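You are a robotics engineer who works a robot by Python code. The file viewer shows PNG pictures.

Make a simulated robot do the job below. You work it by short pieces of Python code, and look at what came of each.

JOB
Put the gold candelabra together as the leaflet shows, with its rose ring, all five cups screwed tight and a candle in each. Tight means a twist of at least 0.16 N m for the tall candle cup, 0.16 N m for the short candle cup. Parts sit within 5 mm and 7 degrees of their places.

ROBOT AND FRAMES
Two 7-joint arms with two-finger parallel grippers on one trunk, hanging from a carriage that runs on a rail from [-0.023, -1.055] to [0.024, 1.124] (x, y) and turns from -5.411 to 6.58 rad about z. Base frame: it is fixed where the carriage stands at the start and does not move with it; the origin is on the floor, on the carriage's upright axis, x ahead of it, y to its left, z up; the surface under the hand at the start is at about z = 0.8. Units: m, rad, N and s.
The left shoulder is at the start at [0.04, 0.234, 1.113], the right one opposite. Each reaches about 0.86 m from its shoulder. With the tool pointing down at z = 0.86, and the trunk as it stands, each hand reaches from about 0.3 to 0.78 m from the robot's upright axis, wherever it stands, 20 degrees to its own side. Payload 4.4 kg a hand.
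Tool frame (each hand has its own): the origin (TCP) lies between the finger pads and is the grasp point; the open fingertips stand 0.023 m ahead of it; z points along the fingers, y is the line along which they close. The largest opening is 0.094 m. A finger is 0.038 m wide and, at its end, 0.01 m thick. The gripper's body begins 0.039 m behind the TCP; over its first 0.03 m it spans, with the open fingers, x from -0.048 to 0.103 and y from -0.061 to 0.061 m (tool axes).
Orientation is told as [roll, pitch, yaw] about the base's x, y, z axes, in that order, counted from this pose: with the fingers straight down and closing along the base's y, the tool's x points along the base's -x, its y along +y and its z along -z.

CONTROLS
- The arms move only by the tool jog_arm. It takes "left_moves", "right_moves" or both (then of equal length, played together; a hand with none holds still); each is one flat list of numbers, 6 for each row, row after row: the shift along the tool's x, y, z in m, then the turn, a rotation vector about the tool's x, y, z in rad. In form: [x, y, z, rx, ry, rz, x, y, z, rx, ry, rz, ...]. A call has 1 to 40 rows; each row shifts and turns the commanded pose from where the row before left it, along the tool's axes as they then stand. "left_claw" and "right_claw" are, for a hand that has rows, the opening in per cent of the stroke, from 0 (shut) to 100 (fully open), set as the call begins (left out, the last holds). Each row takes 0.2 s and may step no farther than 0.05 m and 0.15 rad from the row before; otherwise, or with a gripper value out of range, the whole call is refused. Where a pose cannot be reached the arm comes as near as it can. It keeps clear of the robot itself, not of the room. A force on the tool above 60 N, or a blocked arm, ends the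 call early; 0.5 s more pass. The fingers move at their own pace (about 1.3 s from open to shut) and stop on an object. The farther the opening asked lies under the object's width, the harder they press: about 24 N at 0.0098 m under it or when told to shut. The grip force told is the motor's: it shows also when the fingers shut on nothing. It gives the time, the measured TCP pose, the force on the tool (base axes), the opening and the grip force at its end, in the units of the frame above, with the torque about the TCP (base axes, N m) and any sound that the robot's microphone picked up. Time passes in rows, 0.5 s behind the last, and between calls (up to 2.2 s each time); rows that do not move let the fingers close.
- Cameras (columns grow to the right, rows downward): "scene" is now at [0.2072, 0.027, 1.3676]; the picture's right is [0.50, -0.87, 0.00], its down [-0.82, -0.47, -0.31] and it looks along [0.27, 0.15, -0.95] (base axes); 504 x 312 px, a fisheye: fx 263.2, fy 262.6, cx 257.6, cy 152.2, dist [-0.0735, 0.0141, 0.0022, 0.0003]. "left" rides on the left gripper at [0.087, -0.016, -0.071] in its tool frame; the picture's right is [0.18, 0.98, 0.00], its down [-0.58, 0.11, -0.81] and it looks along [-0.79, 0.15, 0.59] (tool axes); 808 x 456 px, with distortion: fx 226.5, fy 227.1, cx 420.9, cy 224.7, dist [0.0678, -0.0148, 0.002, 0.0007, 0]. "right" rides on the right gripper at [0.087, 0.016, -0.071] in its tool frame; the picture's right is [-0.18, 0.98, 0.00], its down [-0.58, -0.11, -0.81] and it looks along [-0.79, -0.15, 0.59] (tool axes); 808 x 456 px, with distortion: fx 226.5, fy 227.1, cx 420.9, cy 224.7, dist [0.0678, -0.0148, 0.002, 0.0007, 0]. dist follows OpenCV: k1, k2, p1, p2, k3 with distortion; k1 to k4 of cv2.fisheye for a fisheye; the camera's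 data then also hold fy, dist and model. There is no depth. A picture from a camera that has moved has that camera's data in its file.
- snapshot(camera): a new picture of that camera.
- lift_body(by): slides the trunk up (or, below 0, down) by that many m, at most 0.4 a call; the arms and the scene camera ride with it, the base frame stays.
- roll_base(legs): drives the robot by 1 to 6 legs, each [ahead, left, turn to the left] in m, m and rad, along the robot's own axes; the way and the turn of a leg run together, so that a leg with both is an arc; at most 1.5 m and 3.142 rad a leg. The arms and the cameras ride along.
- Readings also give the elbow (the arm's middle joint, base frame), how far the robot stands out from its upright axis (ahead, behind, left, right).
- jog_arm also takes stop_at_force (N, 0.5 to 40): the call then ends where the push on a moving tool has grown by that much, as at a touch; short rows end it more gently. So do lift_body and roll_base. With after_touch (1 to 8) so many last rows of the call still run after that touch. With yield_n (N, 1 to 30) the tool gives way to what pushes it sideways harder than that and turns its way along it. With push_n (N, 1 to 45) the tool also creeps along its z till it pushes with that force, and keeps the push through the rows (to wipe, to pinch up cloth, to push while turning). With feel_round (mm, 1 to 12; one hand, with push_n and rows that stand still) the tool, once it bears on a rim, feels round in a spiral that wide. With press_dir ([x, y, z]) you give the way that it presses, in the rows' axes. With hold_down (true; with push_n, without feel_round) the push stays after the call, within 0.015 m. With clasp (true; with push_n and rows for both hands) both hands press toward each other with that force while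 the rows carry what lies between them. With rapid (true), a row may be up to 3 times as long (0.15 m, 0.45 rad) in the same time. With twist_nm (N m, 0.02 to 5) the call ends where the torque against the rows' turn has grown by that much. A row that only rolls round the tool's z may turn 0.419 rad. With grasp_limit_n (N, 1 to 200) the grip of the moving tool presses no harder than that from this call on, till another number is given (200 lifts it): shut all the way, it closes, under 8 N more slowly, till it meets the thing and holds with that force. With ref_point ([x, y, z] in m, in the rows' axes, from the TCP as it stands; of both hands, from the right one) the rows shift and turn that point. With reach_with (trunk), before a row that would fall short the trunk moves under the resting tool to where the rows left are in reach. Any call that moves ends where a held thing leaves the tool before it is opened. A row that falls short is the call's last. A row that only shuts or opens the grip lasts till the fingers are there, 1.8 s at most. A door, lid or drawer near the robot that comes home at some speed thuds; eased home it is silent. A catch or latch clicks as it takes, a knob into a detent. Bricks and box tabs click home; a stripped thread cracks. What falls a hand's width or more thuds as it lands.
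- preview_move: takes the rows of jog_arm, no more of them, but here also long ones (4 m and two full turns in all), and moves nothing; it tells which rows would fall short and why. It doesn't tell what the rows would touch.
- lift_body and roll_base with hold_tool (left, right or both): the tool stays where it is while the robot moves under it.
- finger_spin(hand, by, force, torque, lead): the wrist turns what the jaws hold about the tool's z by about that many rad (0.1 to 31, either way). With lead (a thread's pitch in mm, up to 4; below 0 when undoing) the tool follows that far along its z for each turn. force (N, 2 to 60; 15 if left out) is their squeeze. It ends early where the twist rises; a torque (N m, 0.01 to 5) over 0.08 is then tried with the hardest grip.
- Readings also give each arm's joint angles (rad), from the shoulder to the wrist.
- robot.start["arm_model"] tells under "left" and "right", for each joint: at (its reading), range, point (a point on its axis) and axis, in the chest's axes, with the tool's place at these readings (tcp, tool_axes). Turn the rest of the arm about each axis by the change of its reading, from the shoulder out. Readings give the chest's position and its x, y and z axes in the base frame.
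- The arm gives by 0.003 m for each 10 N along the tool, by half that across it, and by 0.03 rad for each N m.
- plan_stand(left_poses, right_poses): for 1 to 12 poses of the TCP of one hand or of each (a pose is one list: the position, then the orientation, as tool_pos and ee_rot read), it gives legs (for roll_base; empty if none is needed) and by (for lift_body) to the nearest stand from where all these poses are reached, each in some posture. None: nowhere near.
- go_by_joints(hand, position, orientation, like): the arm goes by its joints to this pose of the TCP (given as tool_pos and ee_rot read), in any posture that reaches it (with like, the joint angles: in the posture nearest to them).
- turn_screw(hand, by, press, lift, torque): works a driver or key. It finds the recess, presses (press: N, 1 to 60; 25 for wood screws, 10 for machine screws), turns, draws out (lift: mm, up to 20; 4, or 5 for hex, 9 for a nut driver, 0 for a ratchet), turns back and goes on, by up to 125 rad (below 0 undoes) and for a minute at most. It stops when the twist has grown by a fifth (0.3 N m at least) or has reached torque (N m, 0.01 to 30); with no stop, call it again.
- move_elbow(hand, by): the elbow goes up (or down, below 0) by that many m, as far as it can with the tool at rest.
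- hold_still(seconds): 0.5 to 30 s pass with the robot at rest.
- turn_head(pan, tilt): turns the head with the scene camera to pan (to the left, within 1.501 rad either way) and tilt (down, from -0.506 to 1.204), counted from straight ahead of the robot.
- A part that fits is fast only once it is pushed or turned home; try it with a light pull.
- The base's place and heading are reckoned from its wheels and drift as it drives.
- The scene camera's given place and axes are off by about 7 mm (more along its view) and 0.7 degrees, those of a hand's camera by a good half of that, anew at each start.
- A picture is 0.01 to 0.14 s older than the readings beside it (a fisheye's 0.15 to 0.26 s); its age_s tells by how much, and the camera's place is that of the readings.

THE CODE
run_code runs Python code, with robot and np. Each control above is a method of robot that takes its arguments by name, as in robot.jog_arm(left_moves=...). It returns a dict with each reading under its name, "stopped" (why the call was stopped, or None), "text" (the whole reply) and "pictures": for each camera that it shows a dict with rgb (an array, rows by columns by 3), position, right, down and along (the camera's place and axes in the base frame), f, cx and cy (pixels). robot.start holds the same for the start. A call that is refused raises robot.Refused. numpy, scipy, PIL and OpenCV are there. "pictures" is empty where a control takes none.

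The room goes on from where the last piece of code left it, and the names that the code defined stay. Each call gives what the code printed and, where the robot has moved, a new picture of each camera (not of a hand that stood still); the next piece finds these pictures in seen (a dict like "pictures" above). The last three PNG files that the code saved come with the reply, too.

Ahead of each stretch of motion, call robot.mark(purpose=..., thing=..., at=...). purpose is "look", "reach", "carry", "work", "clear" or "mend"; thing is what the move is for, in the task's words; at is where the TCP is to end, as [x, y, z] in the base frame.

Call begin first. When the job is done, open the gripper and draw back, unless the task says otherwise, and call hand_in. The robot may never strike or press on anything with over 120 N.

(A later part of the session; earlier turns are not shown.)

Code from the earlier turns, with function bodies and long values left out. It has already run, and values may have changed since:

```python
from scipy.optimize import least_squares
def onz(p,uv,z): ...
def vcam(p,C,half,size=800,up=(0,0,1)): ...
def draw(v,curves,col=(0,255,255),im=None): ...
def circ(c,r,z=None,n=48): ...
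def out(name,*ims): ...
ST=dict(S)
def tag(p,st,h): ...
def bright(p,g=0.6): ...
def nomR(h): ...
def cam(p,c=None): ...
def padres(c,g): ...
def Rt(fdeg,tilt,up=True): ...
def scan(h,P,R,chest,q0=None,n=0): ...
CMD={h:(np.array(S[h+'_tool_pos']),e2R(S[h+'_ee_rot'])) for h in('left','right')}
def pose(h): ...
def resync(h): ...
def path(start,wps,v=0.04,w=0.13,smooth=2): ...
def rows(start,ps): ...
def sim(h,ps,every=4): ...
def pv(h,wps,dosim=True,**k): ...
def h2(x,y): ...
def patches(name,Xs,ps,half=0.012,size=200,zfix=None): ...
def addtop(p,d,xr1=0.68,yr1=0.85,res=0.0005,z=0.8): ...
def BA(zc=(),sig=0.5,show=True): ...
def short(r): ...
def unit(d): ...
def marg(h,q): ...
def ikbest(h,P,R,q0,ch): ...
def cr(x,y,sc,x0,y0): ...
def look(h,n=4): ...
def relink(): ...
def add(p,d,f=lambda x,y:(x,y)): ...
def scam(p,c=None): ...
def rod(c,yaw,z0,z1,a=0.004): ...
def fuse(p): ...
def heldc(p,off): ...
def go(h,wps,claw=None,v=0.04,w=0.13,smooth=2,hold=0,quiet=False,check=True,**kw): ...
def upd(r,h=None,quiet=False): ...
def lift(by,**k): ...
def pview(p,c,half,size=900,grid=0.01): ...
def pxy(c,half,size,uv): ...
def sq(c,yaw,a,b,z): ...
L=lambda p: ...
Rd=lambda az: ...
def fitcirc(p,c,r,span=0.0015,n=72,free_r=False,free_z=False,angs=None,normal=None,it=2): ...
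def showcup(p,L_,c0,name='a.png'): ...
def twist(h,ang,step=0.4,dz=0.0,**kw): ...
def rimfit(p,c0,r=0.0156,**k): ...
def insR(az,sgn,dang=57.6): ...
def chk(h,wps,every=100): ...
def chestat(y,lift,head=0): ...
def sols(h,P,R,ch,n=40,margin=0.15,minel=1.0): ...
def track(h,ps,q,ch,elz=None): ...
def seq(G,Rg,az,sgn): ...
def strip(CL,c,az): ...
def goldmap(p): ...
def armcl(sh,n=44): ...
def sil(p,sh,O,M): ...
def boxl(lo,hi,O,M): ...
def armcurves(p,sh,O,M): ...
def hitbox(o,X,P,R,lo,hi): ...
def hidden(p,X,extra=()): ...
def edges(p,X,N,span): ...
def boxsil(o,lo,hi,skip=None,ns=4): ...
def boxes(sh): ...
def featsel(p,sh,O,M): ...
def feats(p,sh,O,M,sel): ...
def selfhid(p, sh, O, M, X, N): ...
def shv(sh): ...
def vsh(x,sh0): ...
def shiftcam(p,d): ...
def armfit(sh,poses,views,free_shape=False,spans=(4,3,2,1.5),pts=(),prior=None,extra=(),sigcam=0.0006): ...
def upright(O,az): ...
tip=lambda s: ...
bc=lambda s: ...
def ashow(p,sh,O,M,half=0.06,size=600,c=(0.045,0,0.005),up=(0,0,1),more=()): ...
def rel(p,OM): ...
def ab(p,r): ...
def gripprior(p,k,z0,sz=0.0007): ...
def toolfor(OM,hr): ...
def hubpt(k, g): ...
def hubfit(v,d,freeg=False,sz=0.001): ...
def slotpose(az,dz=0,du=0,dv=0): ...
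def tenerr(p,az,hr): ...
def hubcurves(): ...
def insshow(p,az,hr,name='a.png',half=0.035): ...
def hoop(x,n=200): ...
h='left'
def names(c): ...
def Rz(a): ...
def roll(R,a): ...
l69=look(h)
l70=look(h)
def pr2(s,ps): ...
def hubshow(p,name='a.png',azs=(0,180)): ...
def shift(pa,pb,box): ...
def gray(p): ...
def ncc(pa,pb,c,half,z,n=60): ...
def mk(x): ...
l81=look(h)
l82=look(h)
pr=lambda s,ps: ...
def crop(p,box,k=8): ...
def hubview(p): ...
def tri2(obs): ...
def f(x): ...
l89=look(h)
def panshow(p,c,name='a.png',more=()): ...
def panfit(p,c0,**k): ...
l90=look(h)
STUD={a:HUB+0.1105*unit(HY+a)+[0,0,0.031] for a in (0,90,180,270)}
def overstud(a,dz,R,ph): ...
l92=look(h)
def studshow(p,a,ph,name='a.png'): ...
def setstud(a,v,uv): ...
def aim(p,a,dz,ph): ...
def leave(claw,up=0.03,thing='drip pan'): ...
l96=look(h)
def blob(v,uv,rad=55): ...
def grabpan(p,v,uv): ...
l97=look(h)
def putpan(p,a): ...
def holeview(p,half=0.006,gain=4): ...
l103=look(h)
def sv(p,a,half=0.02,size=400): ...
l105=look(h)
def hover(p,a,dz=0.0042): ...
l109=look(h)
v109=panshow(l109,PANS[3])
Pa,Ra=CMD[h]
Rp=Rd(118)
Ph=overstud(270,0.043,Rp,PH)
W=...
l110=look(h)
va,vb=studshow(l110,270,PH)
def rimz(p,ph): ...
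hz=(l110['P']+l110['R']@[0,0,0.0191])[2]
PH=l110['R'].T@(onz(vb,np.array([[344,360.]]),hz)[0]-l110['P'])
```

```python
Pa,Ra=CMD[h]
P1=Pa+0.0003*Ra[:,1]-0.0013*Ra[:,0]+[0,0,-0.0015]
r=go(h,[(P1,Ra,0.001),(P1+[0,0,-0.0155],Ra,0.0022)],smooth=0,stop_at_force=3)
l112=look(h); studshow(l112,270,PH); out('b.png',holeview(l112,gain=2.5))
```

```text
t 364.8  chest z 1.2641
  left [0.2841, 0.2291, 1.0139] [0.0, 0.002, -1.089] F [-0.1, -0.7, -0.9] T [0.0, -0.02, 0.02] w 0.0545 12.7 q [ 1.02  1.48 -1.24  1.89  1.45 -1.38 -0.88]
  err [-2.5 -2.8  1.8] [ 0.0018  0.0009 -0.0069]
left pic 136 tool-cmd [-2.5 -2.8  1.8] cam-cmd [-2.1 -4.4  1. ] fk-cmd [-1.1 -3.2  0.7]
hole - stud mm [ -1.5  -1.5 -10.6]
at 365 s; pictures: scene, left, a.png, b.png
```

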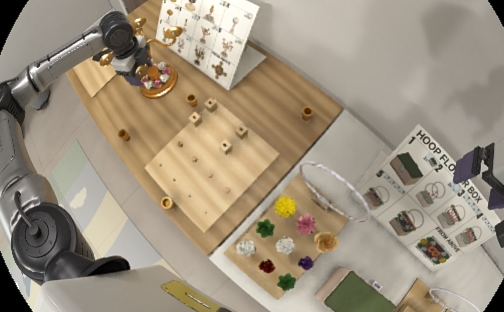

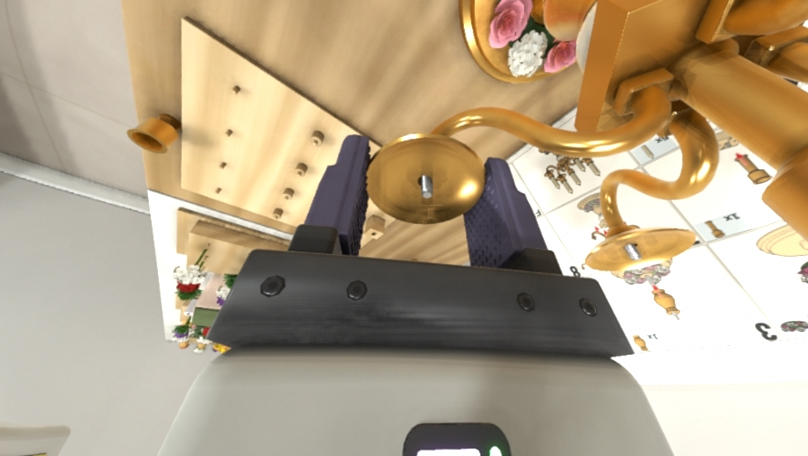

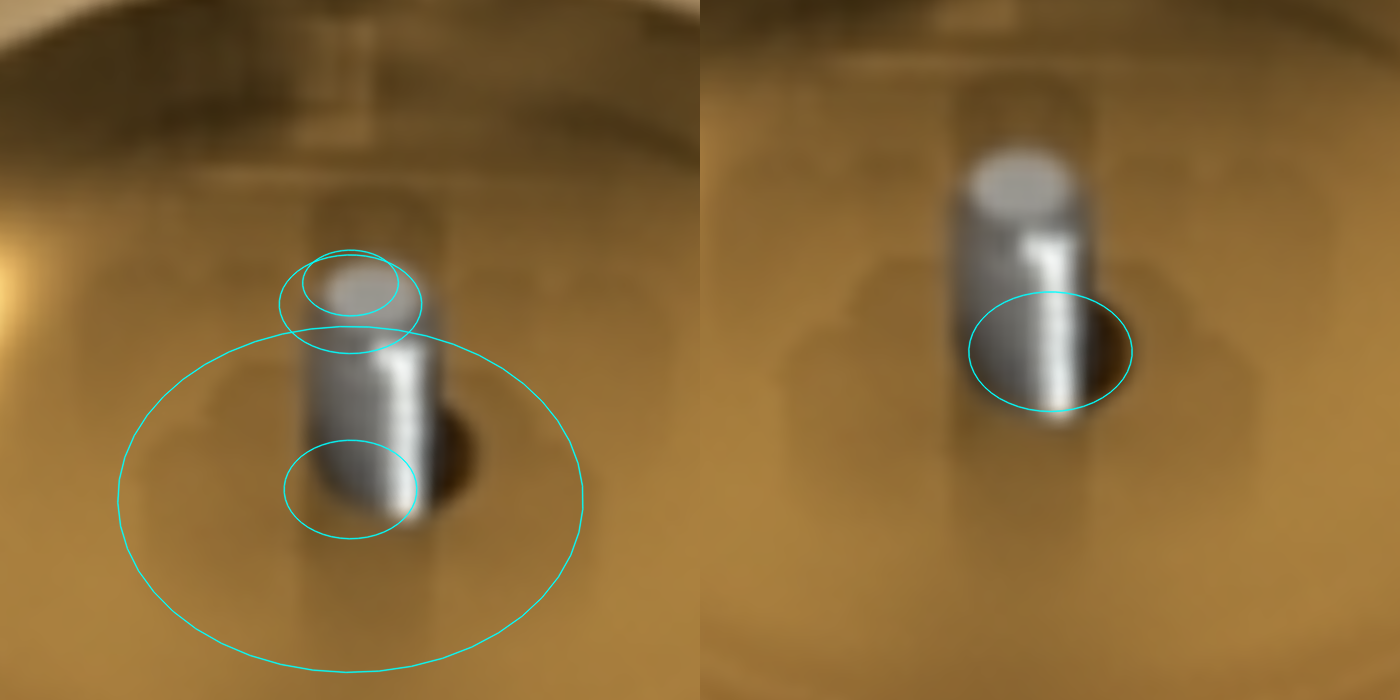

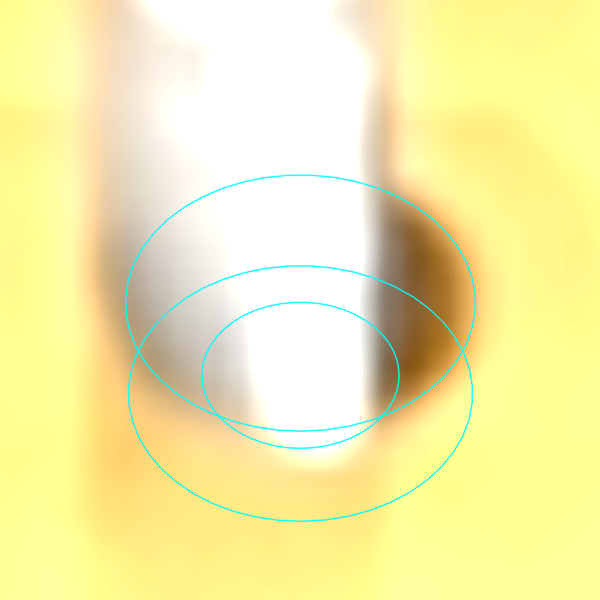

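```python
Pa,Ra=CMD[h]
go(h,[(Pa+[0,0,-0.0012]+0.0006*Ra[:,1],Ra,0.0008)],smooth=0,quiet=True)
STUD[270]=np.array([0.2846,0.2308,1.0045])
leave(72,0.035)
l113=look(h)
CUP={1:np.array([0.366,0.15,0.845]),2:np.array([0.125,0.24,0.845]),3:np.array([0.553,-0.145,0.845]),4:np.array([0.04,-0.015,0.845])}
def cv(p,c,half=0.035,size=500):
    v=vcam(p,c-[0,0,0.015],half,size); return v,draw(v,[circ(c,0.0158,c[2]),circ(c,0.0105,0.8)])
V2=[cv(p,CUP[2]) for p in (l69,l70,l97,l103)]
V3=[cv(p,CUP[3]) for p in (l81,l82,l96)]+[cv(l89,CUP[1])]
out('a.png',*[x[1] for x in V2]); out('b.png',*[x[1] for x in V3])
sc=scam(look('scene')); out('c.png',pview(sc,[0.3,0.05,0.84],0.3,1000,grid=0.05))
```

```text
t 367.2  chest z 1.2641
  left [0.2847, 0.2273, 1.0433] [0.0, 0.002, -1.08] F [-0.4, -0.6, 0.0] T [0.0, -0.01, 0.01] w 0.0676 0.0 q [ 1.06  1.5  -1.2   1.91  1.49 -1.46 -0.87]
  err [-2.4 -4.9 -2.6] [0.0018 0.0009 0.0021]
left pic 137 tool-cmd [-2.4 -4.9 -2.6] cam-cmd [-1.8 -4.2 -1.4] fk-cmd [-1.9 -4.2 -1.8]
at 367 s; pictures: scene, left, a.png, b.png, c.png
```

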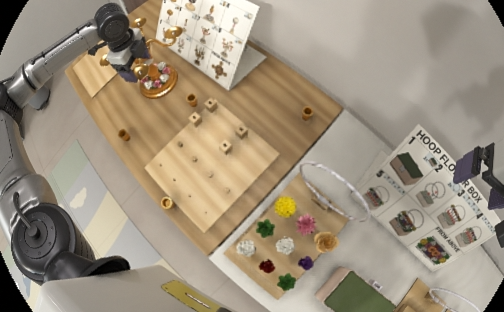

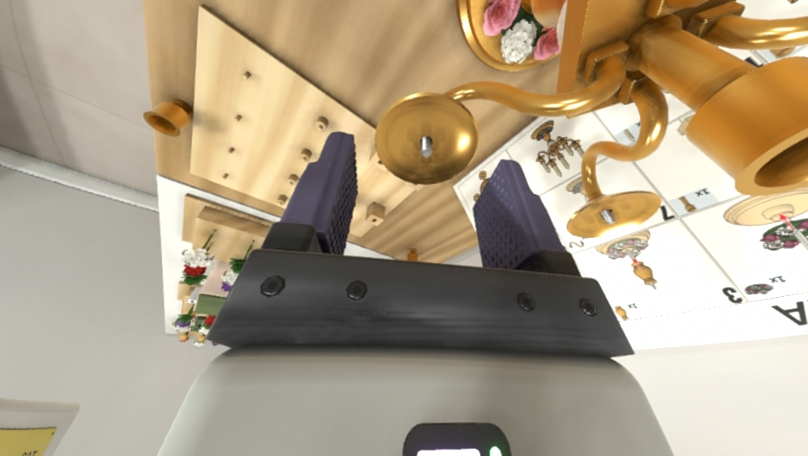

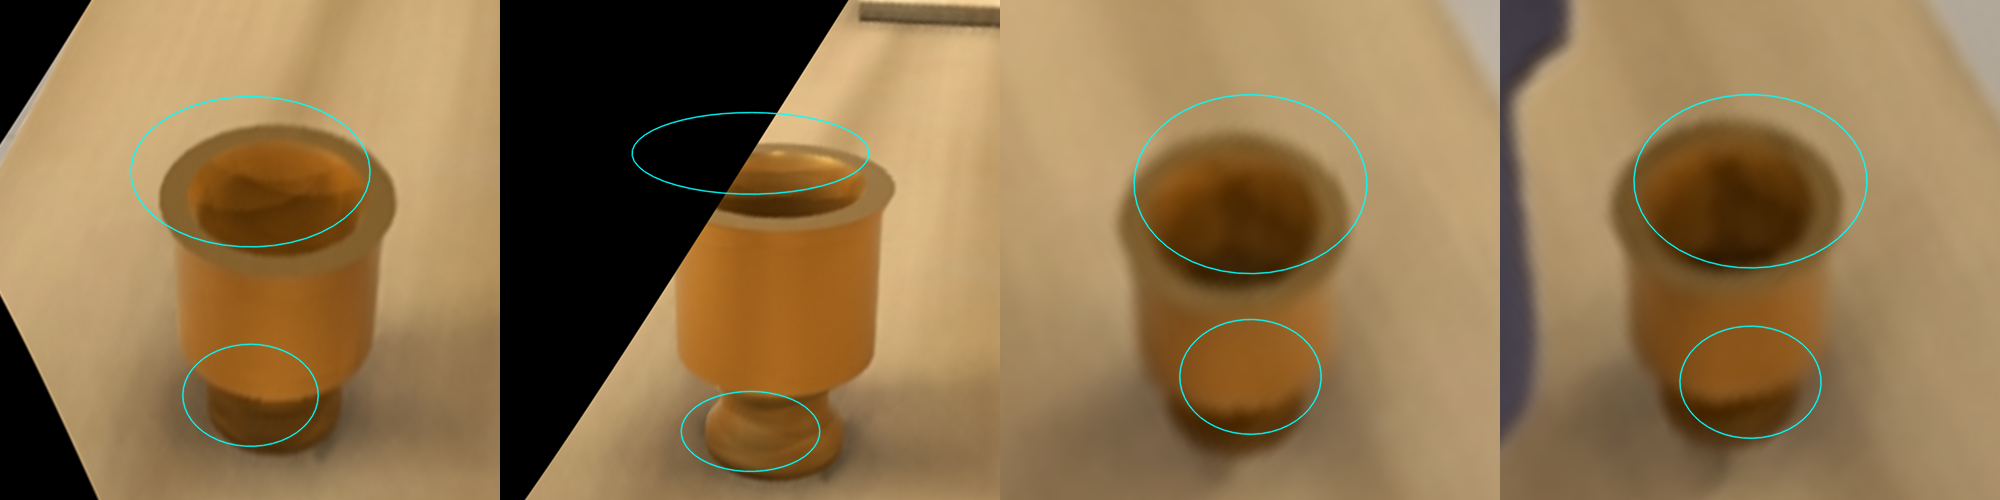

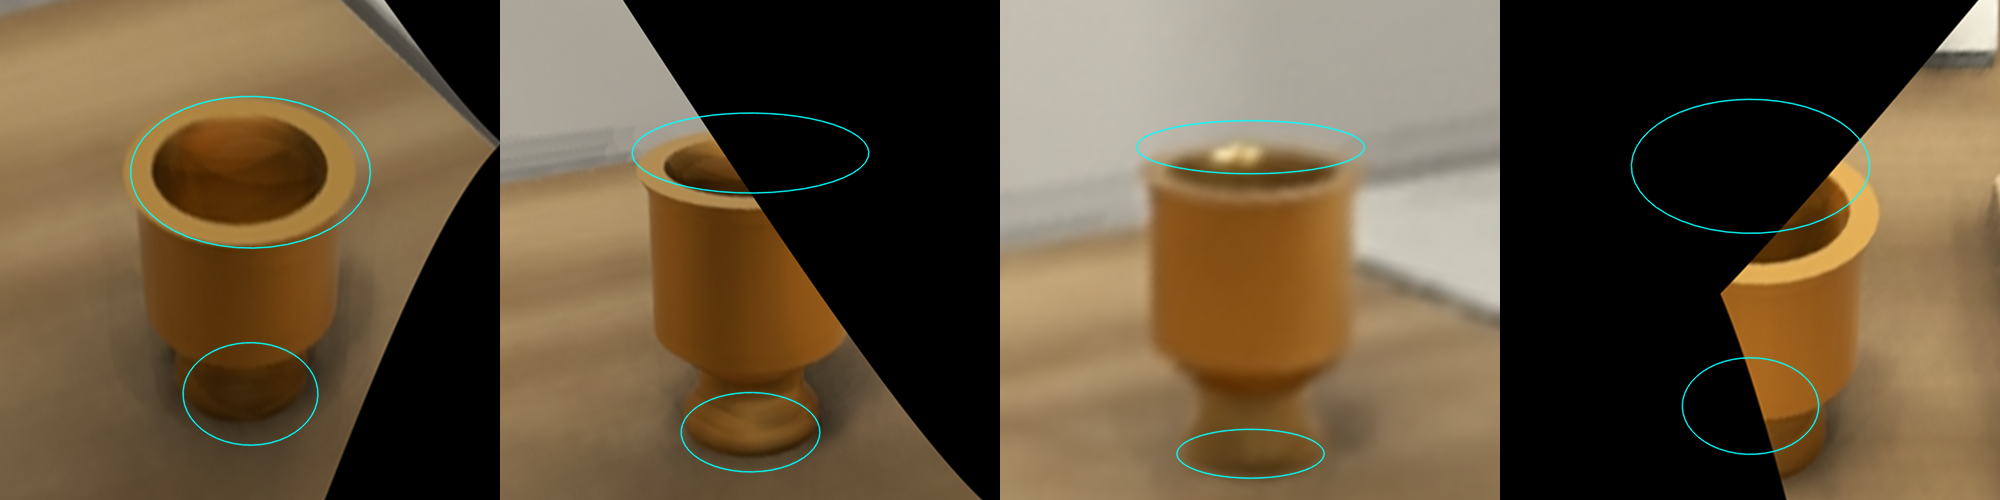

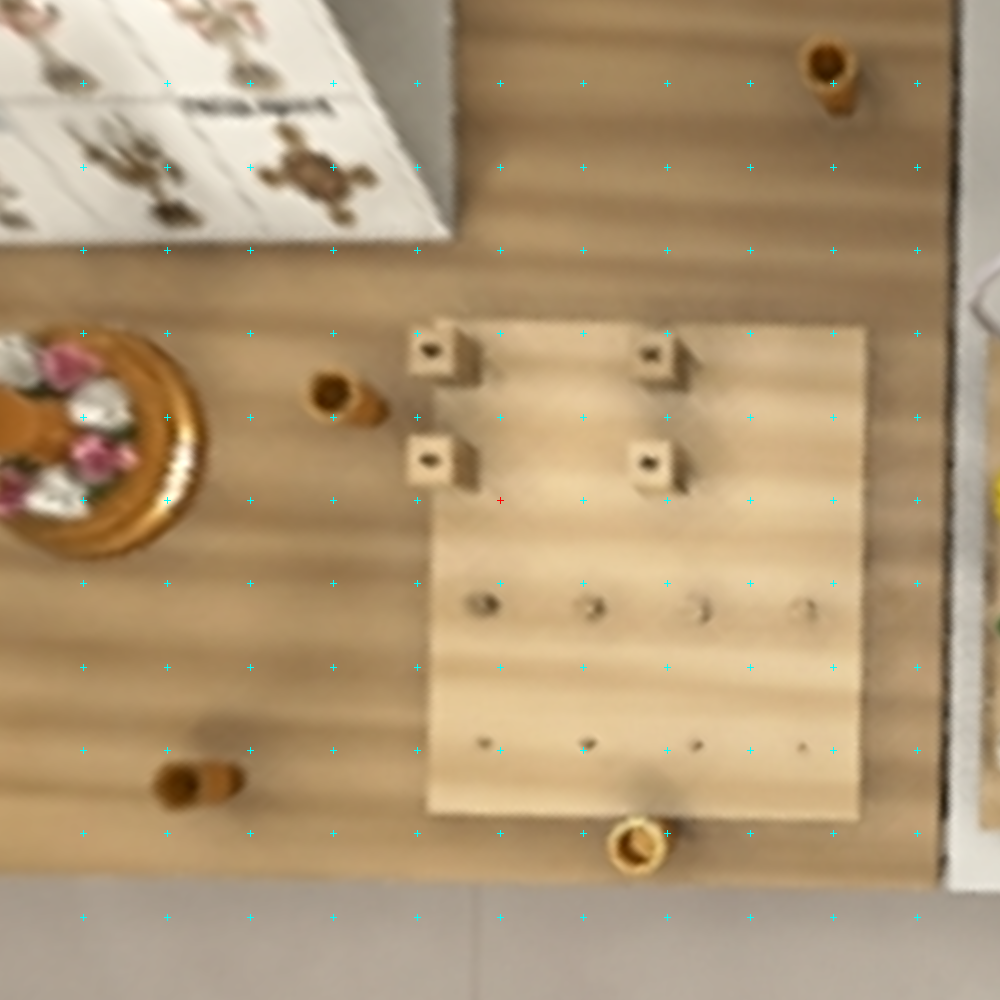

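```python
def cupfit(views,c0,r=None):
    "views: list of (view, [outer rim pixel points])"
    def f(x):
        return np.r_[np.concatenate([(np.linalg.norm(onz(v,np.array(q,float),x[2])[:,:2]-x[:2],axis=1)-x[3])*1000*abs(v['along'][2]) for v,q in views]),0 if r is None else (x[3]-r)*1e4]
    s=least_squares(f,np.r_[c0,0.0156],x_scale=.001); print(s.x,np.round(np.abs(s.fun).max(),2)); return s.x
x2=cupfit([(V2[0][0],[(160,200),(396,203),(278,124),(278,275),(195,145),(362,148),(190,250),(365,253)]),(V2[1][0],[(395,188),(280,143),(280,231),(360,160),(365,215)]),(V2[2][0],[(118,225),(350,222),(235,132),(235,308)]),(V2[3][0],[(110,208),(342,205),(226,119),(226,295)])],CUP[2])
x3=cupfit([(V3[0][0],[(123,170),(356,171),(240,98),(240,245)]),(V3[1][0],[(135,170),(200,135),(250,208)]),(V3[2][0],[(138,170),(362,170),(250,143),(250,201)])],CUP[3])
CUP[2]=x2[:3]; CUP[3]=x3[:3]; ZC=(x2[2]+x3[2])/2
CUP[1]=np.array([0.364,0.149,ZC]); CUP[4]=np.array([0.093,-0.032,ZC])
V4=[cv(p,CUP[4]) for p in (l89,l90,l96,l113)]
V1=[cv(p,CUP[1]) for p in (l89,l81,l103,l105)]
out('a.png',*[x[1] for x in V4]); out('b.png',*[x[1] for x in V1])
```

```text
[0.1284 0.2404 0.8403 0.0158] 1.01
[ 0.5589 -0.147   0.84    0.0159] 0.49
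at 367 s; pictures: a.png, b.png
```

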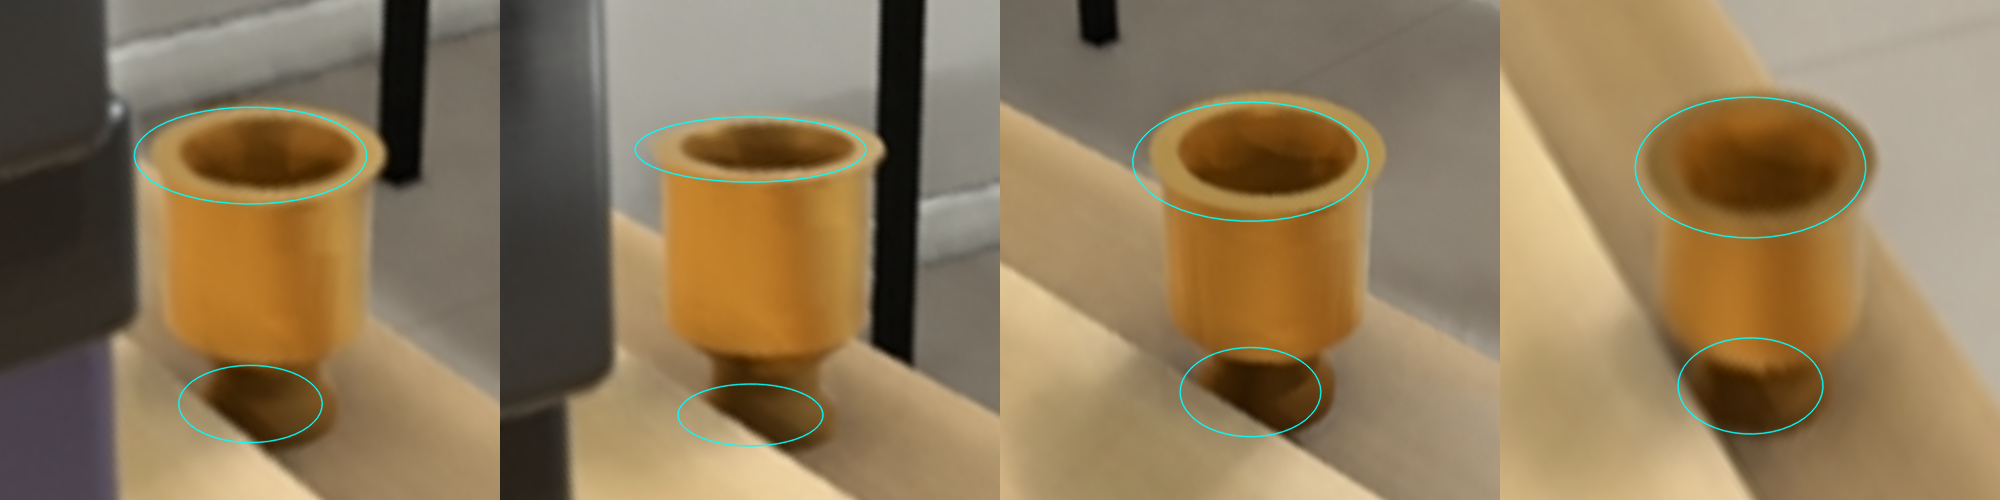

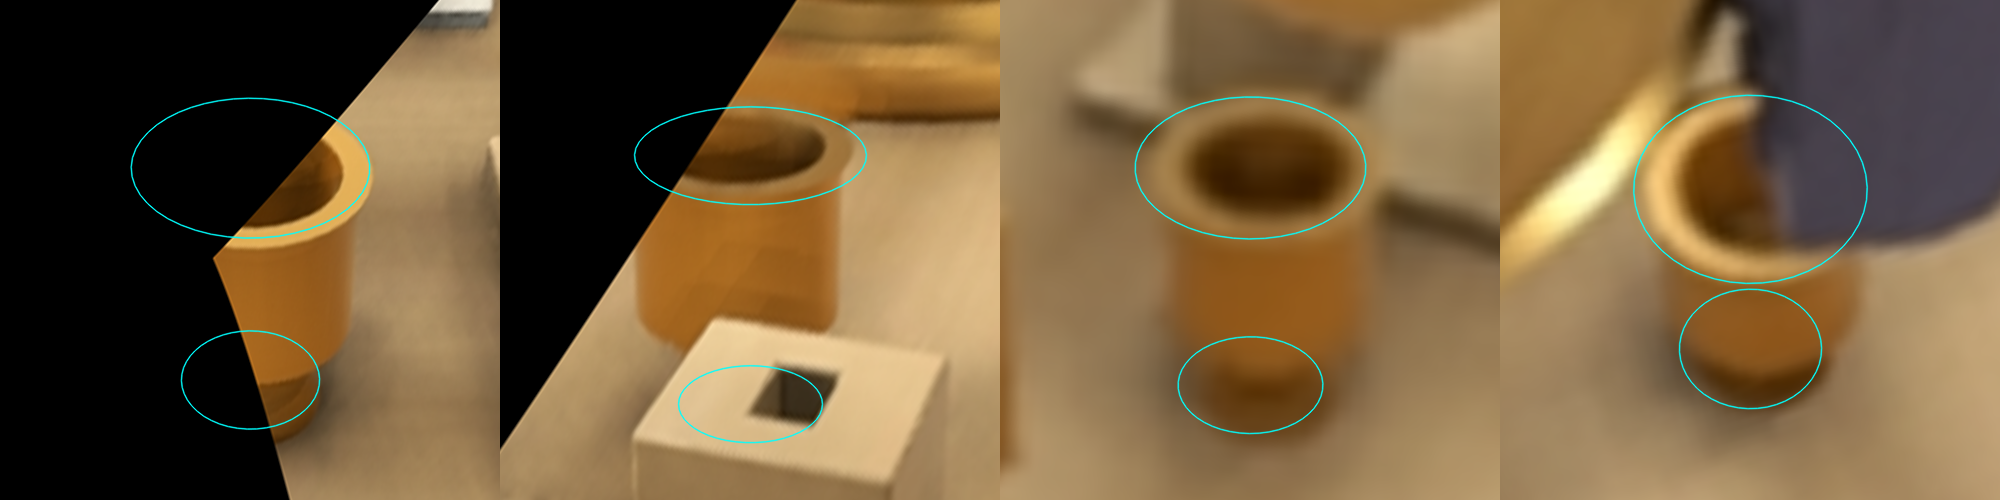

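```python
CUP[4]=np.array([0.0905,-0.0305,0.8402]); CUP[1]=np.array([0.362,0.1485,0.8402]); CUP[2][2]=CUP[3][2]=0.8402
HC=0.0405
def viaaz(Pa,aza,Pb,azb,n=3):
    return [(Pa+(Pb-Pa)*k/n,Rd(aza+(azb-aza)*k/n)) for k in range(1,n+1)]
for az in (150,200,250):
    print('C4 az',az)
    W=[(np.array([0.22,0.13,1.03]),Rd(118+(az-118)*0.4)),(np.array([0.11,0.0,0.93]),Rd(118+(az-118)*0.85)),(CUP[4]+[0,0,0.04],Rd(az)),(CUP[4],Rd(az))]
    chk(h,W,6)
```

```text
C4 az 150
0 [0.2817 0.2238 1.0446] [ 1.06  1.51 -1.2   1.93  1.49 -1.45 -0.85] 0.0 elbow [-0.04  0.26  1.25]
6 [0.1604 0.0595 0.9758] [ 0.83  1.58 -1.38  2.5   1.13 -1.25  0.07] 0.0061 elbow [-0.07  0.26  1.25]
7 [0.139  0.0342 0.9563] [ 0.74  1.54 -1.41  2.51  1.02 -1.22  0.19] 0.0203 elbow [-0.06  0.26  1.24]
8 [0.1186 0.0097 0.9356] [ 0.64  1.47 -1.44  2.51  0.89 -1.2   0.33] 0.0315 elbow [-0.05  0.26  1.21]
9 [ 0.1025 -0.012   0.9095] [ 0.55  1.4  -1.49  2.51  0.72 -1.21  0.49] 0.0311 elbow [-0.04  0.26  1.18]
10 [ 0.0934 -0.0259  0.8768] [ 0.48  1.33 -1.54  2.51  0.56 -1.24  0.62] 0.0147 elbow [-0.03  0.25  1.16]
12 [ 0.0905 -0.0305  0.8402] [ 0.43  1.27 -1.57  2.47  0.46 -1.23  0.68] 0.0002 elbow [-0.03  0.24  1.14]
left hand would fall short: row 7, 8, 9, 10 (row 7: joint 4 at its end (1 is at the shoulder); short by 0.014 m and 0.017 rad; another posture of the arm reaches the last pose; with reach_with the robot looks for a place from which the rows are in reach)
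C4 az 200
0 [0.2834 0.2265 1.0451] [ 1.06  1.5  -1.2   1.92  1.49 -1.46 -0.84] 0.0 elbow [-0.04  0.26  1.25]
6 [0.1947 0.1001 1.007 ] [ 0.94  1.61 -1.31  2.41  1.31 -1.31  0.27] 0.0 elbow [-0.08  0.26  1.26]
8 [0.1537 0.0516 0.9697] [ 0.82  1.57 -1.4   2.51  1.09 -1.24  0.69] 0.0091 elbow [-0.07  0.26  1.25]
9 [0.1332 0.0274 0.9511] [ 0.73  1.52 -1.43  2.51  0.99 -1.21  0.88] 0.0242 elbow [-0.06  0.26  1.23]
10 [0.1146 0.0046 0.9306] [ 0.63  1.46 -1.46  2.51  0.85 -1.2   1.09] 0.0327 elbow [-0.05  0.26  1.21]
11 [ 0.1006 -0.0147  0.9057] [ 0.55  1.39 -1.51  2.51  0.7  -1.21  1.32] 0.0302 elbow [-0.04  0.25  1.18]
12 [ 0.0929 -0.0267  0.8751] [ 0.49  1.32 -1.55  2.51  0.55 -1.24  1.49] 0.0138 elbow [-0.03  0.25  1.16]
14 [ 0.0905 -0.0305  0.8402] [ 0.44  1.27 -1.58  2.47  0.46 -1.23  1.55] 0.0002 elbow [-0.03  0.24  1.14]
left hand would fall short: row 9, 10, 11, 12 (row 9: joint 4 at its end (1 is at the shoulder); short by 0.022 m and 0.07 rad; another posture of the arm reaches the last pose; with reach_with the robot looks for a place from which the rows are in reach)
C4 az 250
0 [0.2847 0.2284 1.0454] [ 1.06  1.5  -1.19  1.91  1.49 -1.46 -0.84] 0.0 elbow [-0.04  0.26  1.25]
6 [0.2311 0.147  1.0326] [ 1.01  1.59 -1.24  2.24  1.43 -1.38  0.15] 0.0 elbow [-0.07  0.26  1.26]
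11 [0.1683 0.0689 0.983 ] [ 0.86  1.59 -1.37  2.49  1.17 -1.26  1.08] 0.004 elbow [-0.07  0.26  1.25]
12 [0.1547 0.0528 0.9706] [ 0.81  1.57 -1.39  2.51  1.1  -1.24  1.27] 0.0083 elbow [-0.07  0.26  1.25]
13 [0.1411 0.0367 0.9583] [ 0.74  1.54 -1.39  2.51  1.03 -1.22  1.44] 0.0188 elbow [-0.06  0.26  1.24]
14 [0.1275 0.0207 0.9459] [ 0.65  1.51 -1.39  2.51  0.95 -1.21  1.62] 0.0277 elbow [-0.05  0.26  1.22]
15 [0.1148 0.0053 0.9327] [ 0.56  1.46 -1.37  2.51  0.86 -1.21  1.8 ] 0.0337 elbow [-0.05  0.26  1.21]
16 [ 0.105  -0.0079  0.9167] [ 0.46  1.41 -1.36  2.51  0.76 -1.22  1.99] 0.0335 elbow [-0.05  0.26  1.19]
17 [ 0.0976 -0.0194  0.8984] [ 0.38  1.36 -1.35  2.51  0.66 -1.24  2.17] 0.0278 elbow [-0.04  0.25  1.17]
18 [ 0.0923 -0.0276  0.8743] [ 0.31  1.31 -1.36  2.51  0.55 -1.27  2.31] 0.0136 elbow [-0.04  0.24  1.15]
20 [ 0.0905 -0.0305  0.8402] [ 0.26  1.27 -1.38  2.47  0.46 -1.26  2.37] 0.0002 elbow [-0.05  0.24  1.13]
left hand would fall short: row 13, 14, 15, 16, 17 (row 13: joint 4 at its end (1 is at the shoulder); short by 0.022 m and 0.105 rad; another posture of the arm reaches the last pose; with reach_with the robot looks for a place from which the rows are in reach)
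at 367 s; pictures: scene
```

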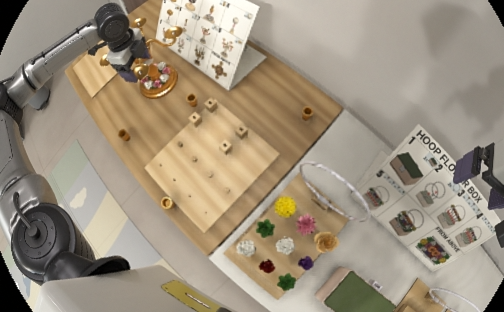

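```python
c=CUP[4]; ua=unit(70)
W=[(np.array([0.255,0.19,1.04]),Rd(135)),(np.array([0.17,0.115,0.95]),Rd(195)),(c+0.075*ua+[0,0,0.052],Rd(238)),(c+0.032*ua+[0,0,0.026],Rd(250))]
W2=[(c+0.008*ua+[0,0,0.008],Rd(250)),(c,Rd(250)),(c+0.002*ua+[0,0,0.012],Rd(250)),(c+0.04*ua+[0,0,0.03],Rd(255)),(np.array([0.16,0.10,0.96]),Rd(280)),(np.array([0.235,0.18,1.075]),Rd(312)),(STUD[270]+[0,0,HC+0.022],Rd(325)),(STUD[270]+[0,0,HC-0.01],Rd(325))]
chk(h,W+W2,3); print(ST.get('trunk travel'), [k for k in ST if 'trunk' in k or 'stands' in k]); print(ST['text'][-900:])
```

```text
0 [0.2835 0.2274 1.0453] [ 1.06  1.5  -1.2   1.92  1.49 -1.46 -0.84] 0.0 elbow [-0.04  0.26  1.25]
3 [0.248  0.184  1.0322] [ 1.02  1.57 -1.23  2.11  1.46 -1.38 -0.36] 0.0 elbow [-0.06  0.26  1.26]
6 [0.2168 0.1563 0.9995] [ 0.95  1.61 -1.3   2.22  1.37 -1.27  0.12] 0.0 elbow [-0.08  0.26  1.26]
9 [0.1856 0.1288 0.9665] [ 0.88  1.63 -1.39  2.32  1.24 -1.18  0.62] 0.0 elbow [-0.08  0.26  1.26]
12 [0.1563 0.0959 0.9353] [ 0.81  1.61 -1.48  2.4   1.06 -1.11  1.15] 0.0 elbow [-0.08  0.26  1.26]
15 [0.1287 0.0575 0.9057] [ 0.73  1.55 -1.57  2.46  0.85 -1.1   1.72] 0.0 elbow [-0.07  0.26  1.23]
18 [ 0.1011 -0.0015  0.8642] [ 0.6   1.38 -1.66  2.49  0.57 -1.17  2.33] 0.0 elbow [-0.04  0.25  1.18]
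21 [0.1132 0.0214 0.8849] [ 0.65  1.46 -1.6   2.5   0.68 -1.14  2.42] 0.0002 elbow [-0.05  0.26  1.2 ]
24 [0.1603 0.0978 0.9601] [ 0.83  1.64 -1.42  2.42  1.14 -1.16  2.42] 0.0 elbow [-0.09  0.26  1.27]
27 [0.2114 0.1548 1.0388] [ 0.99  1.66 -1.24  2.27  1.45 -1.35  2.55] 0.0 elbow [-0.09  0.26  1.27]
30 [0.2746 0.2206 1.0616] [ 1.06  1.53 -1.16  1.96  1.51 -1.48  2.71] 0.0 elbow [-0.05  0.26  1.25]
32 [0.2846 0.2308 1.035 ] [ 1.03  1.49 -1.19  1.9   1.48 -1.43  2.73] 0.0001 elbow [-0.04  0.26  1.24]
every row is in reach
None ['trunk travel left (down, up)', 'stands out']
_rot: [0.0, 0.002, -1.08]
left_ft_force: [-0.4, -0.6, 0.0]
left_torque: [0.0, -0.01, 0.01]
left_gripper_width: 0.0676
left_gripper_force: 0.0
left_joint angles: [1.059, 1.496, -1.196, 1.911, 1.489, -1.456, -0.874]
left_elbow: [-0.0361, 0.2633, 1.2487]
right_tool_pos: [0.455, -0.5071, 1.2416]
right_ee_rot: [-0.001, 0.001, 0.206]
right_ft_force: [0.4, -0.5, -0.4]
right_torque: [0.0, 0.0, 0.0]
right_gripper_width: 0.0939
right_gripper_force: 0.0
right_joint angles: [1.758, 0.972, -1.365, 2.098, 1.85, -1.824, 1.171]
right_elbow: [0.3673, -0.8064, 1.3143]
left joints allow a turn about the tool's z of: [2.094, -3.84]
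trunk travel left (down, up): [-0.4, 0.37]
robot x, y, heading: [-0.0063, -0.3483, 0.206]
stands out: [0.471, 0.094, 0.673, 0.598]
chest position: [-0.0068, -0.3489, 1.2641]
chest axes: [[0.9789, 0.2044, 0.0], [-0.2044, 0.9789, 0.0], [0.0, 0.0, 1.0]]
head pan, tilt: [0.52, 1.253]
at 367 s; pictures: scene
```

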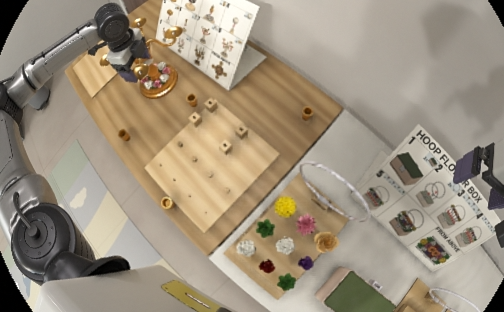

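```python
robot.mark(purpose='reach',thing='short candle cup',at=list(map(float,c)))
W=[(np.array([0.255,0.19,1.042]),Rd(135),0.03),(np.array([0.17,0.115,0.95]),Rd(195),0.035),(c+0.075*ua+[0,0,0.052],Rd(238),0.03),(c+0.03*ua+[0.002,0.002,0.028],Rd(250),0.02)]
go(h,W,claw=56,w=0.145,hold=1)
l114=look(h)
def cupshow(p,c,name='a.png',more=()):
    v=vcam(p,c-[0,0,0.015],0.032,800); out(name,draw(v,[circ(c,0.0158,c[2]),circ(c,0.0118,c[2]),circ(c,0.0105,c[2]-HC)]+list(more)),v); return v
def cupfitc(p,c0,free_z=False):
    c,rr,e=fitcirc(p,c0,0.0118,span=0.0022,it=3,free_z=free_z); print('cup',c,round(e,2),'in tool',np.round(1000*p['R'].T@(c-p['P']),1)); return c
c1=cupfitc(l114,c); v114=cupshow(l114,c1)
```

```text
t 371.4  chest z 1.2631
  left [0.0997, -0.0024, 0.8685] [0.006, 0.0, 1.218] F [0.3, 0.4, -0.2] T [-0.05, 0.02, 0.03] w 0.0526 0.2 q [ 0.7   1.38 -1.75  2.51  0.58 -1.18  2.38]
  err [-3.1 -2.1  0.3] [ 0.0021  0.0056 -0.0037]
left pic 139 tool-cmd [-3.1 -2.1  0.3] cam-cmd [-1.7 -3.3 -0.5] fk-cmd [-1.2 -2.6  0.6]
cup [ 0.0915 -0.0302  0.8402] 0.18 in tool [28.6 -1.2 27.9]
at 371 s; pictures: scene, left, a.png
```

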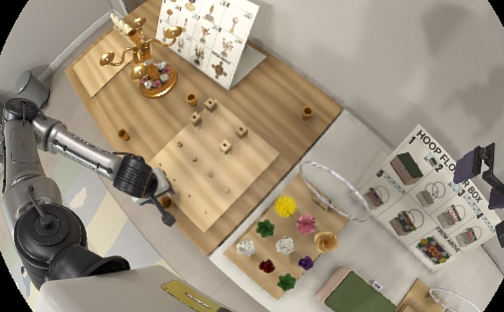

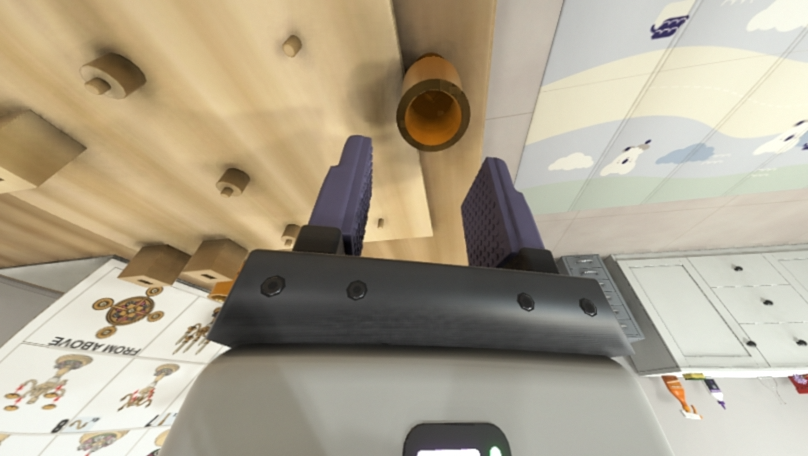

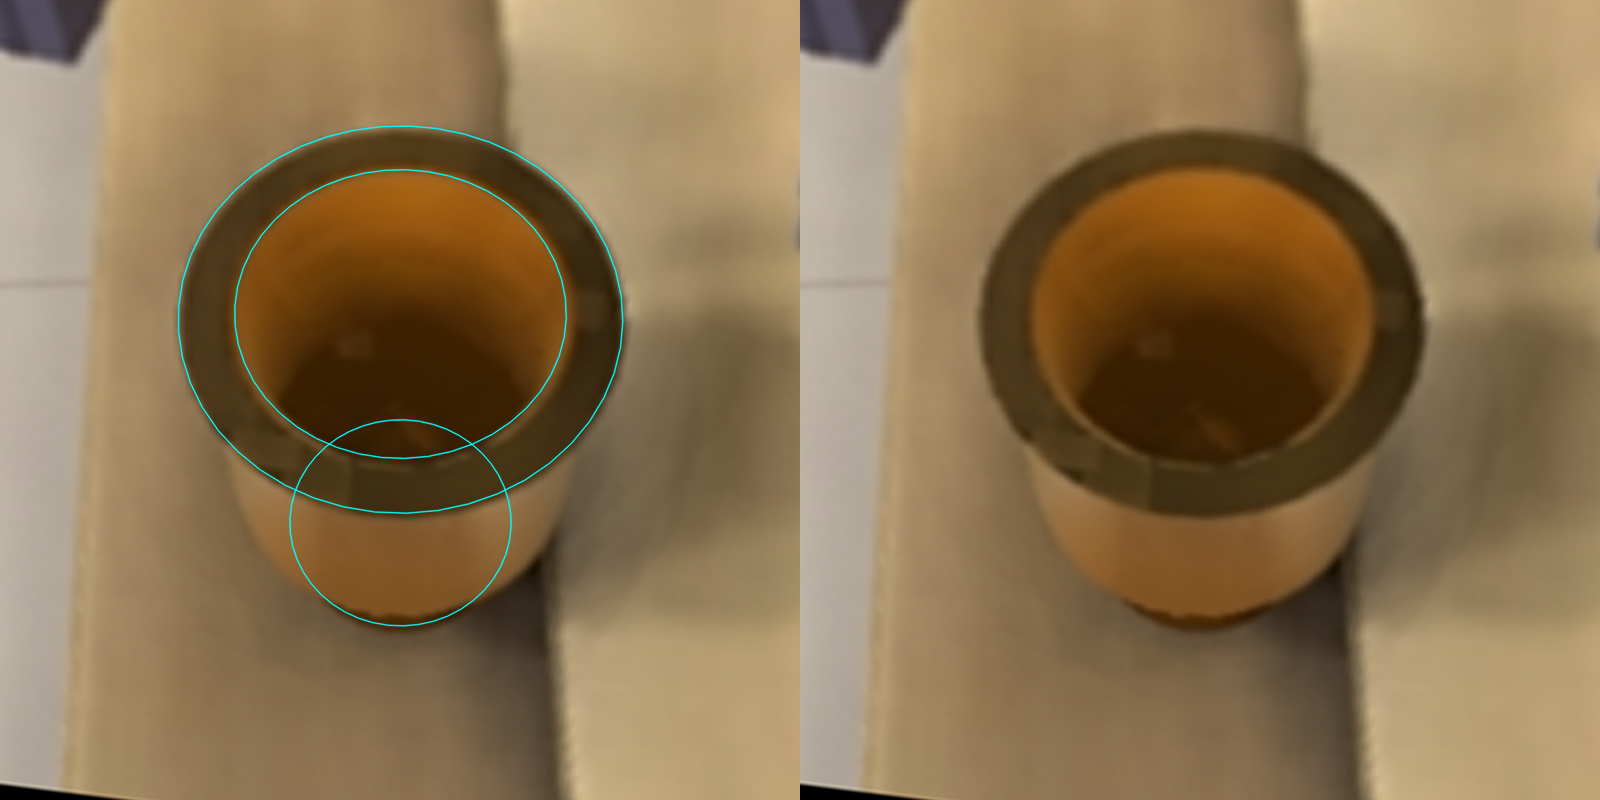

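```python
def rim2(p,c0,free_z=False,quiet=False):
    a,ra,ea=fitcirc(p,c0,0.0121,span=0.002,it=3,free_z=free_z); b,rb,eb=fitcirc(p,a,0.0158,span=0.0013,it=2,free_z=free_z)
    c=(a+b)/2
    if not quiet: print('rim in tool',np.round(1000*p['R'].T@(a-p['P']),1),np.round(1000*p['R'].T@(b-p['P']),1),round(ea,2),round(eb,2),c)
    return c
c1=rim2(l114,c1); rim2(l114,c1,True)
comp=CMD[h][0]-l114['P']
Rg=Rd(250)
go(h,[(c1+comp+0.012*ua+[0,0,0.011],Rg,0.014),(c1+comp+[0,0,-0.001],Rg,0.008)],claw=46,hold=1)
l115=look(h); c2=rim2(l115,c1); rim2(l115,c2,True); v=cupshow(l115,c2)
```

```text
rim in tool [28.7 -1.4 27.9] [28.9 -1.4 27.9] 0.06 0.04 [ 0.0916 -0.0305  0.8402]
rim in tool [28.6 -1.4 28.1] [28.8 -1.4 28. ] 0.07 0.03 [ 0.0916 -0.0304  0.84  ]
t 372.9  chest z 1.2631
  left [0.0918, -0.0294, 0.8392] [0.007, 0.001, 1.217] F [0.2, -0.2, 0.0] T [-0.01, 0.0, -0.01] w 0.0431 0.0 q [ 0.62  1.26 -1.77  2.47  0.47 -1.21  2.47]
  err [-2.2 -1.6 -0.1] [ 0.0015  0.0069 -0.0047]
left pic 140 tool-cmd [-2.2 -1.6 -0.1] cam-cmd [-1.6 -3.3  0.5] fk-cmd [-0.6 -2.   0.1]
rim in tool [ 0.   0.6 -0.7] [-0.1  0.3 -0.7] 0.1 0.13 [ 0.0917 -0.0301  0.8402]
rim in tool [ 0.6  0.4 -1.2] [ 0.9  0.3 -1.5] 0.06 0.05 [ 0.0915 -0.0308  0.8408]
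at 373 s; pictures: scene, left, a.png
```

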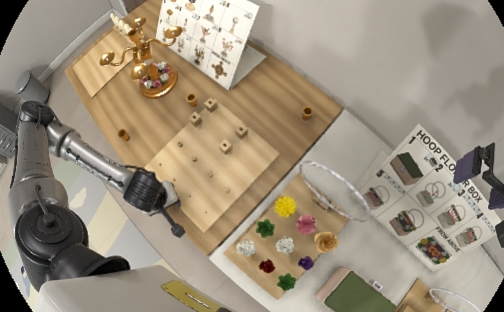

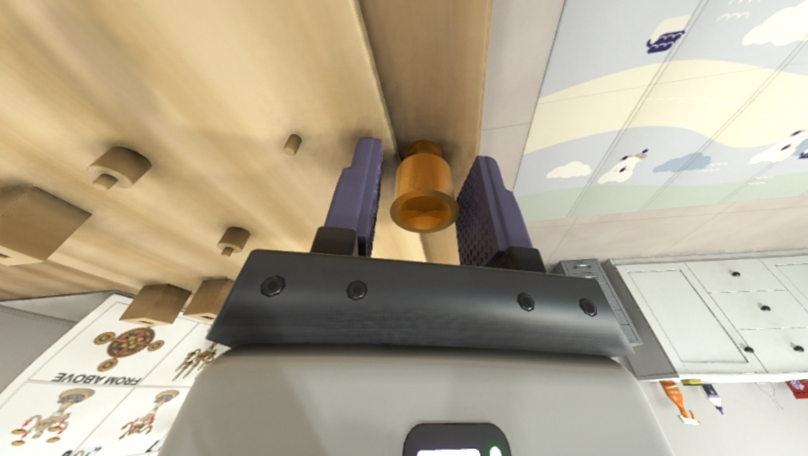

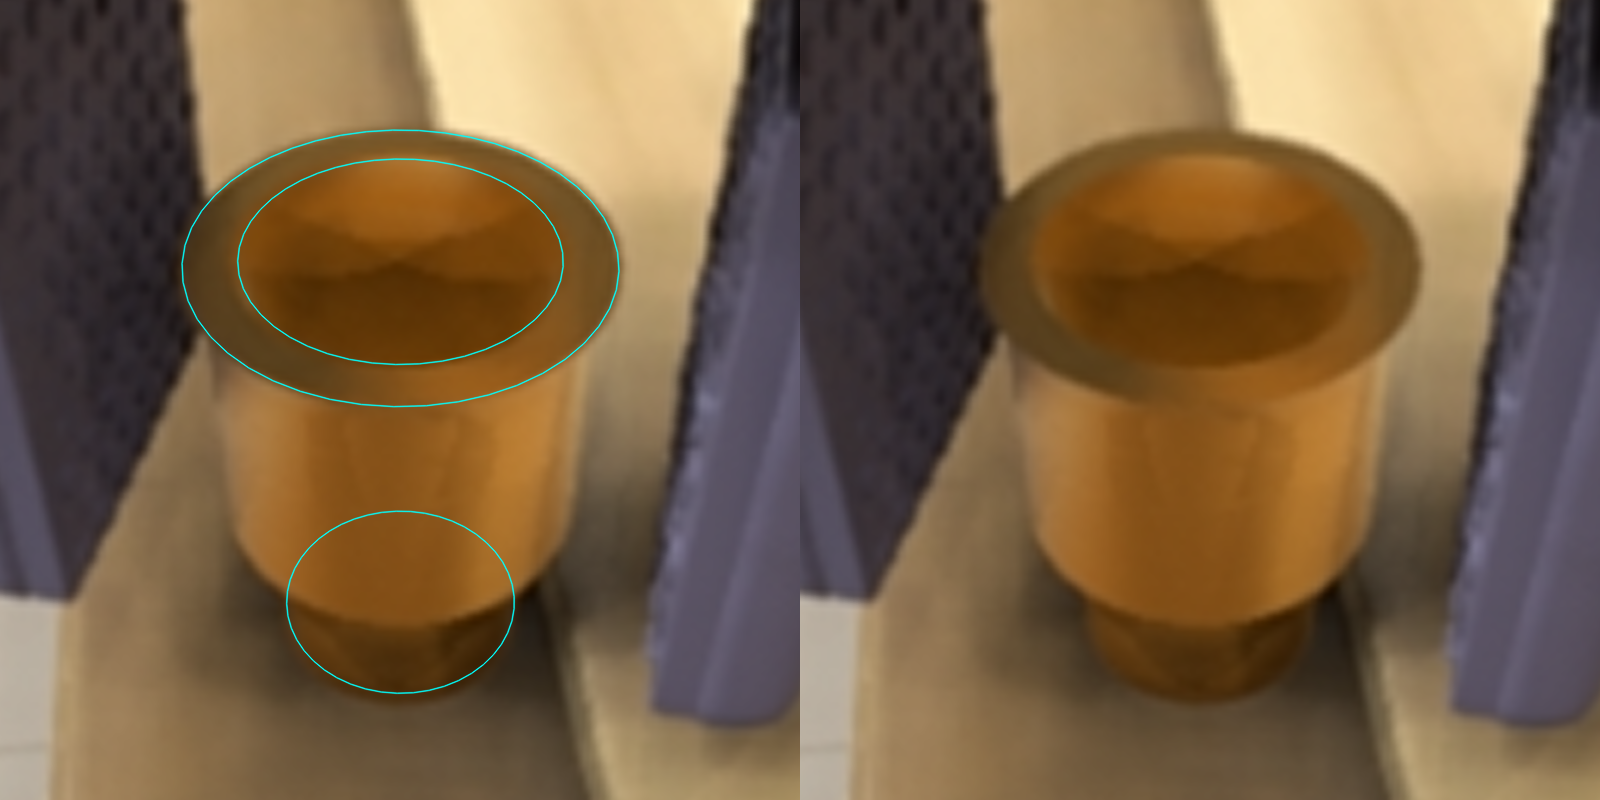

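```python
HC=0.0415
upd(robot.jog_arm(left_moves=[0]*6,left_claw=0,grasp_limit_n=15),h)
print(ST['left_gripper_width']); assert 0.026<ST['left_gripper_width']<0.033
Pa,Ra=CMD[h]
CH=np.array([0.0003,0.0002,-0.001]); Rs=Rd(325)
def overcup(a,dz,R): return STUD[a]+[0,0,dz+HC]-R@CH
Ph=overcup(270,0.02,Rs)
W=[(Pa+0.003*ua+[0,0,0.014],Ra,0.008),(Pa+0.04*ua+[0,0,0.032],Rd(255),0.022),(np.array([0.16,0.10,0.96]),Rd(280),0.035),(np.array([0.232,0.172,1.08]),Rd(312),0.035),(Ph+[-0.008,-0.008,0.012],Rs,0.025),(Ph+[0.001,0.003,0],Rs,0.01)]
robot.mark(purpose='carry',thing='short candle cup',at=list(map(float,overcup(270,-0.007,Rs))))
go(h,W,hold=1)
l116=look(h)
def cuphand(p):
    c=rim2(p,heldc(p,CH),True); return p['R'].T@(c-p['P'])
CH=cuphand(l116)
def cupstud(p,a,name='a.png'):
    S=STUD[a]; c=heldc(p,CH); ft=heldc(p,CH+[0,0,HC])
    v=vcam(p,S+[0,0,-0.003],0.015,700); v2=vcam(p,(c+ft)/2,0.035,700)
    out(name,draw(v,[circ(S,0.002,S[2]),circ(S,0.003,S[2]-0.0012),circ(S,0.0035,S[2]-0.0108),circ(ft,0.0105,ft[2])]),draw(v2,[circ(c,0.0158,c[2]),circ(ft,0.0105,ft[2])]))
    print('foot - stud mm',np.round(1000*(ft-S),1),'in tool',np.round(1000*p['R'].T@(ft-S),1)); return v,v2
va,vb=cupstud(l116,270)
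```

```text
t 374.1  chest z 1.2631
  left [0.0916, -0.0297, 0.8393] [0.007, 0.001, 1.217] F [0.1, 0.4, 0.1] T [0.01, 0.01, 0.01] w 0.0288 14.2 q [ 0.62  1.26 -1.77  2.47  0.46 -1.21  2.47]
0.0288
t 378.5  chest z 1.2631
  left [0.2851, 0.2316, 1.0649] [0.001, -0.003, 2.532] F [-0.1, 0.0, 0.0] T [-0.02, -0.02, 0.03] w 0.0288 14.1 q [ 1.08  1.5  -1.15  1.91  1.52 -1.52  2.73]
  err [-0.4 -2.5 -0.1] [0.0009 0.003  0.0013]
left pic 141 tool-cmd [-0.4 -2.5 -0.1] cam-cmd [-0.9 -3.8 -0.5] fk-cmd [ 0.8 -2.3 -0.1]
rim in tool [-0.6  0.3 -0.2] [ 2.2 -0.4 -2.7] 0.06 0.11 [0.2855 0.2306 1.0662]
foot - stud mm [ 0.8 -0.2 20.2] in tool [  0.7  -0.2 -20.2]
at 379 s; pictures: scene, left, a.png
```

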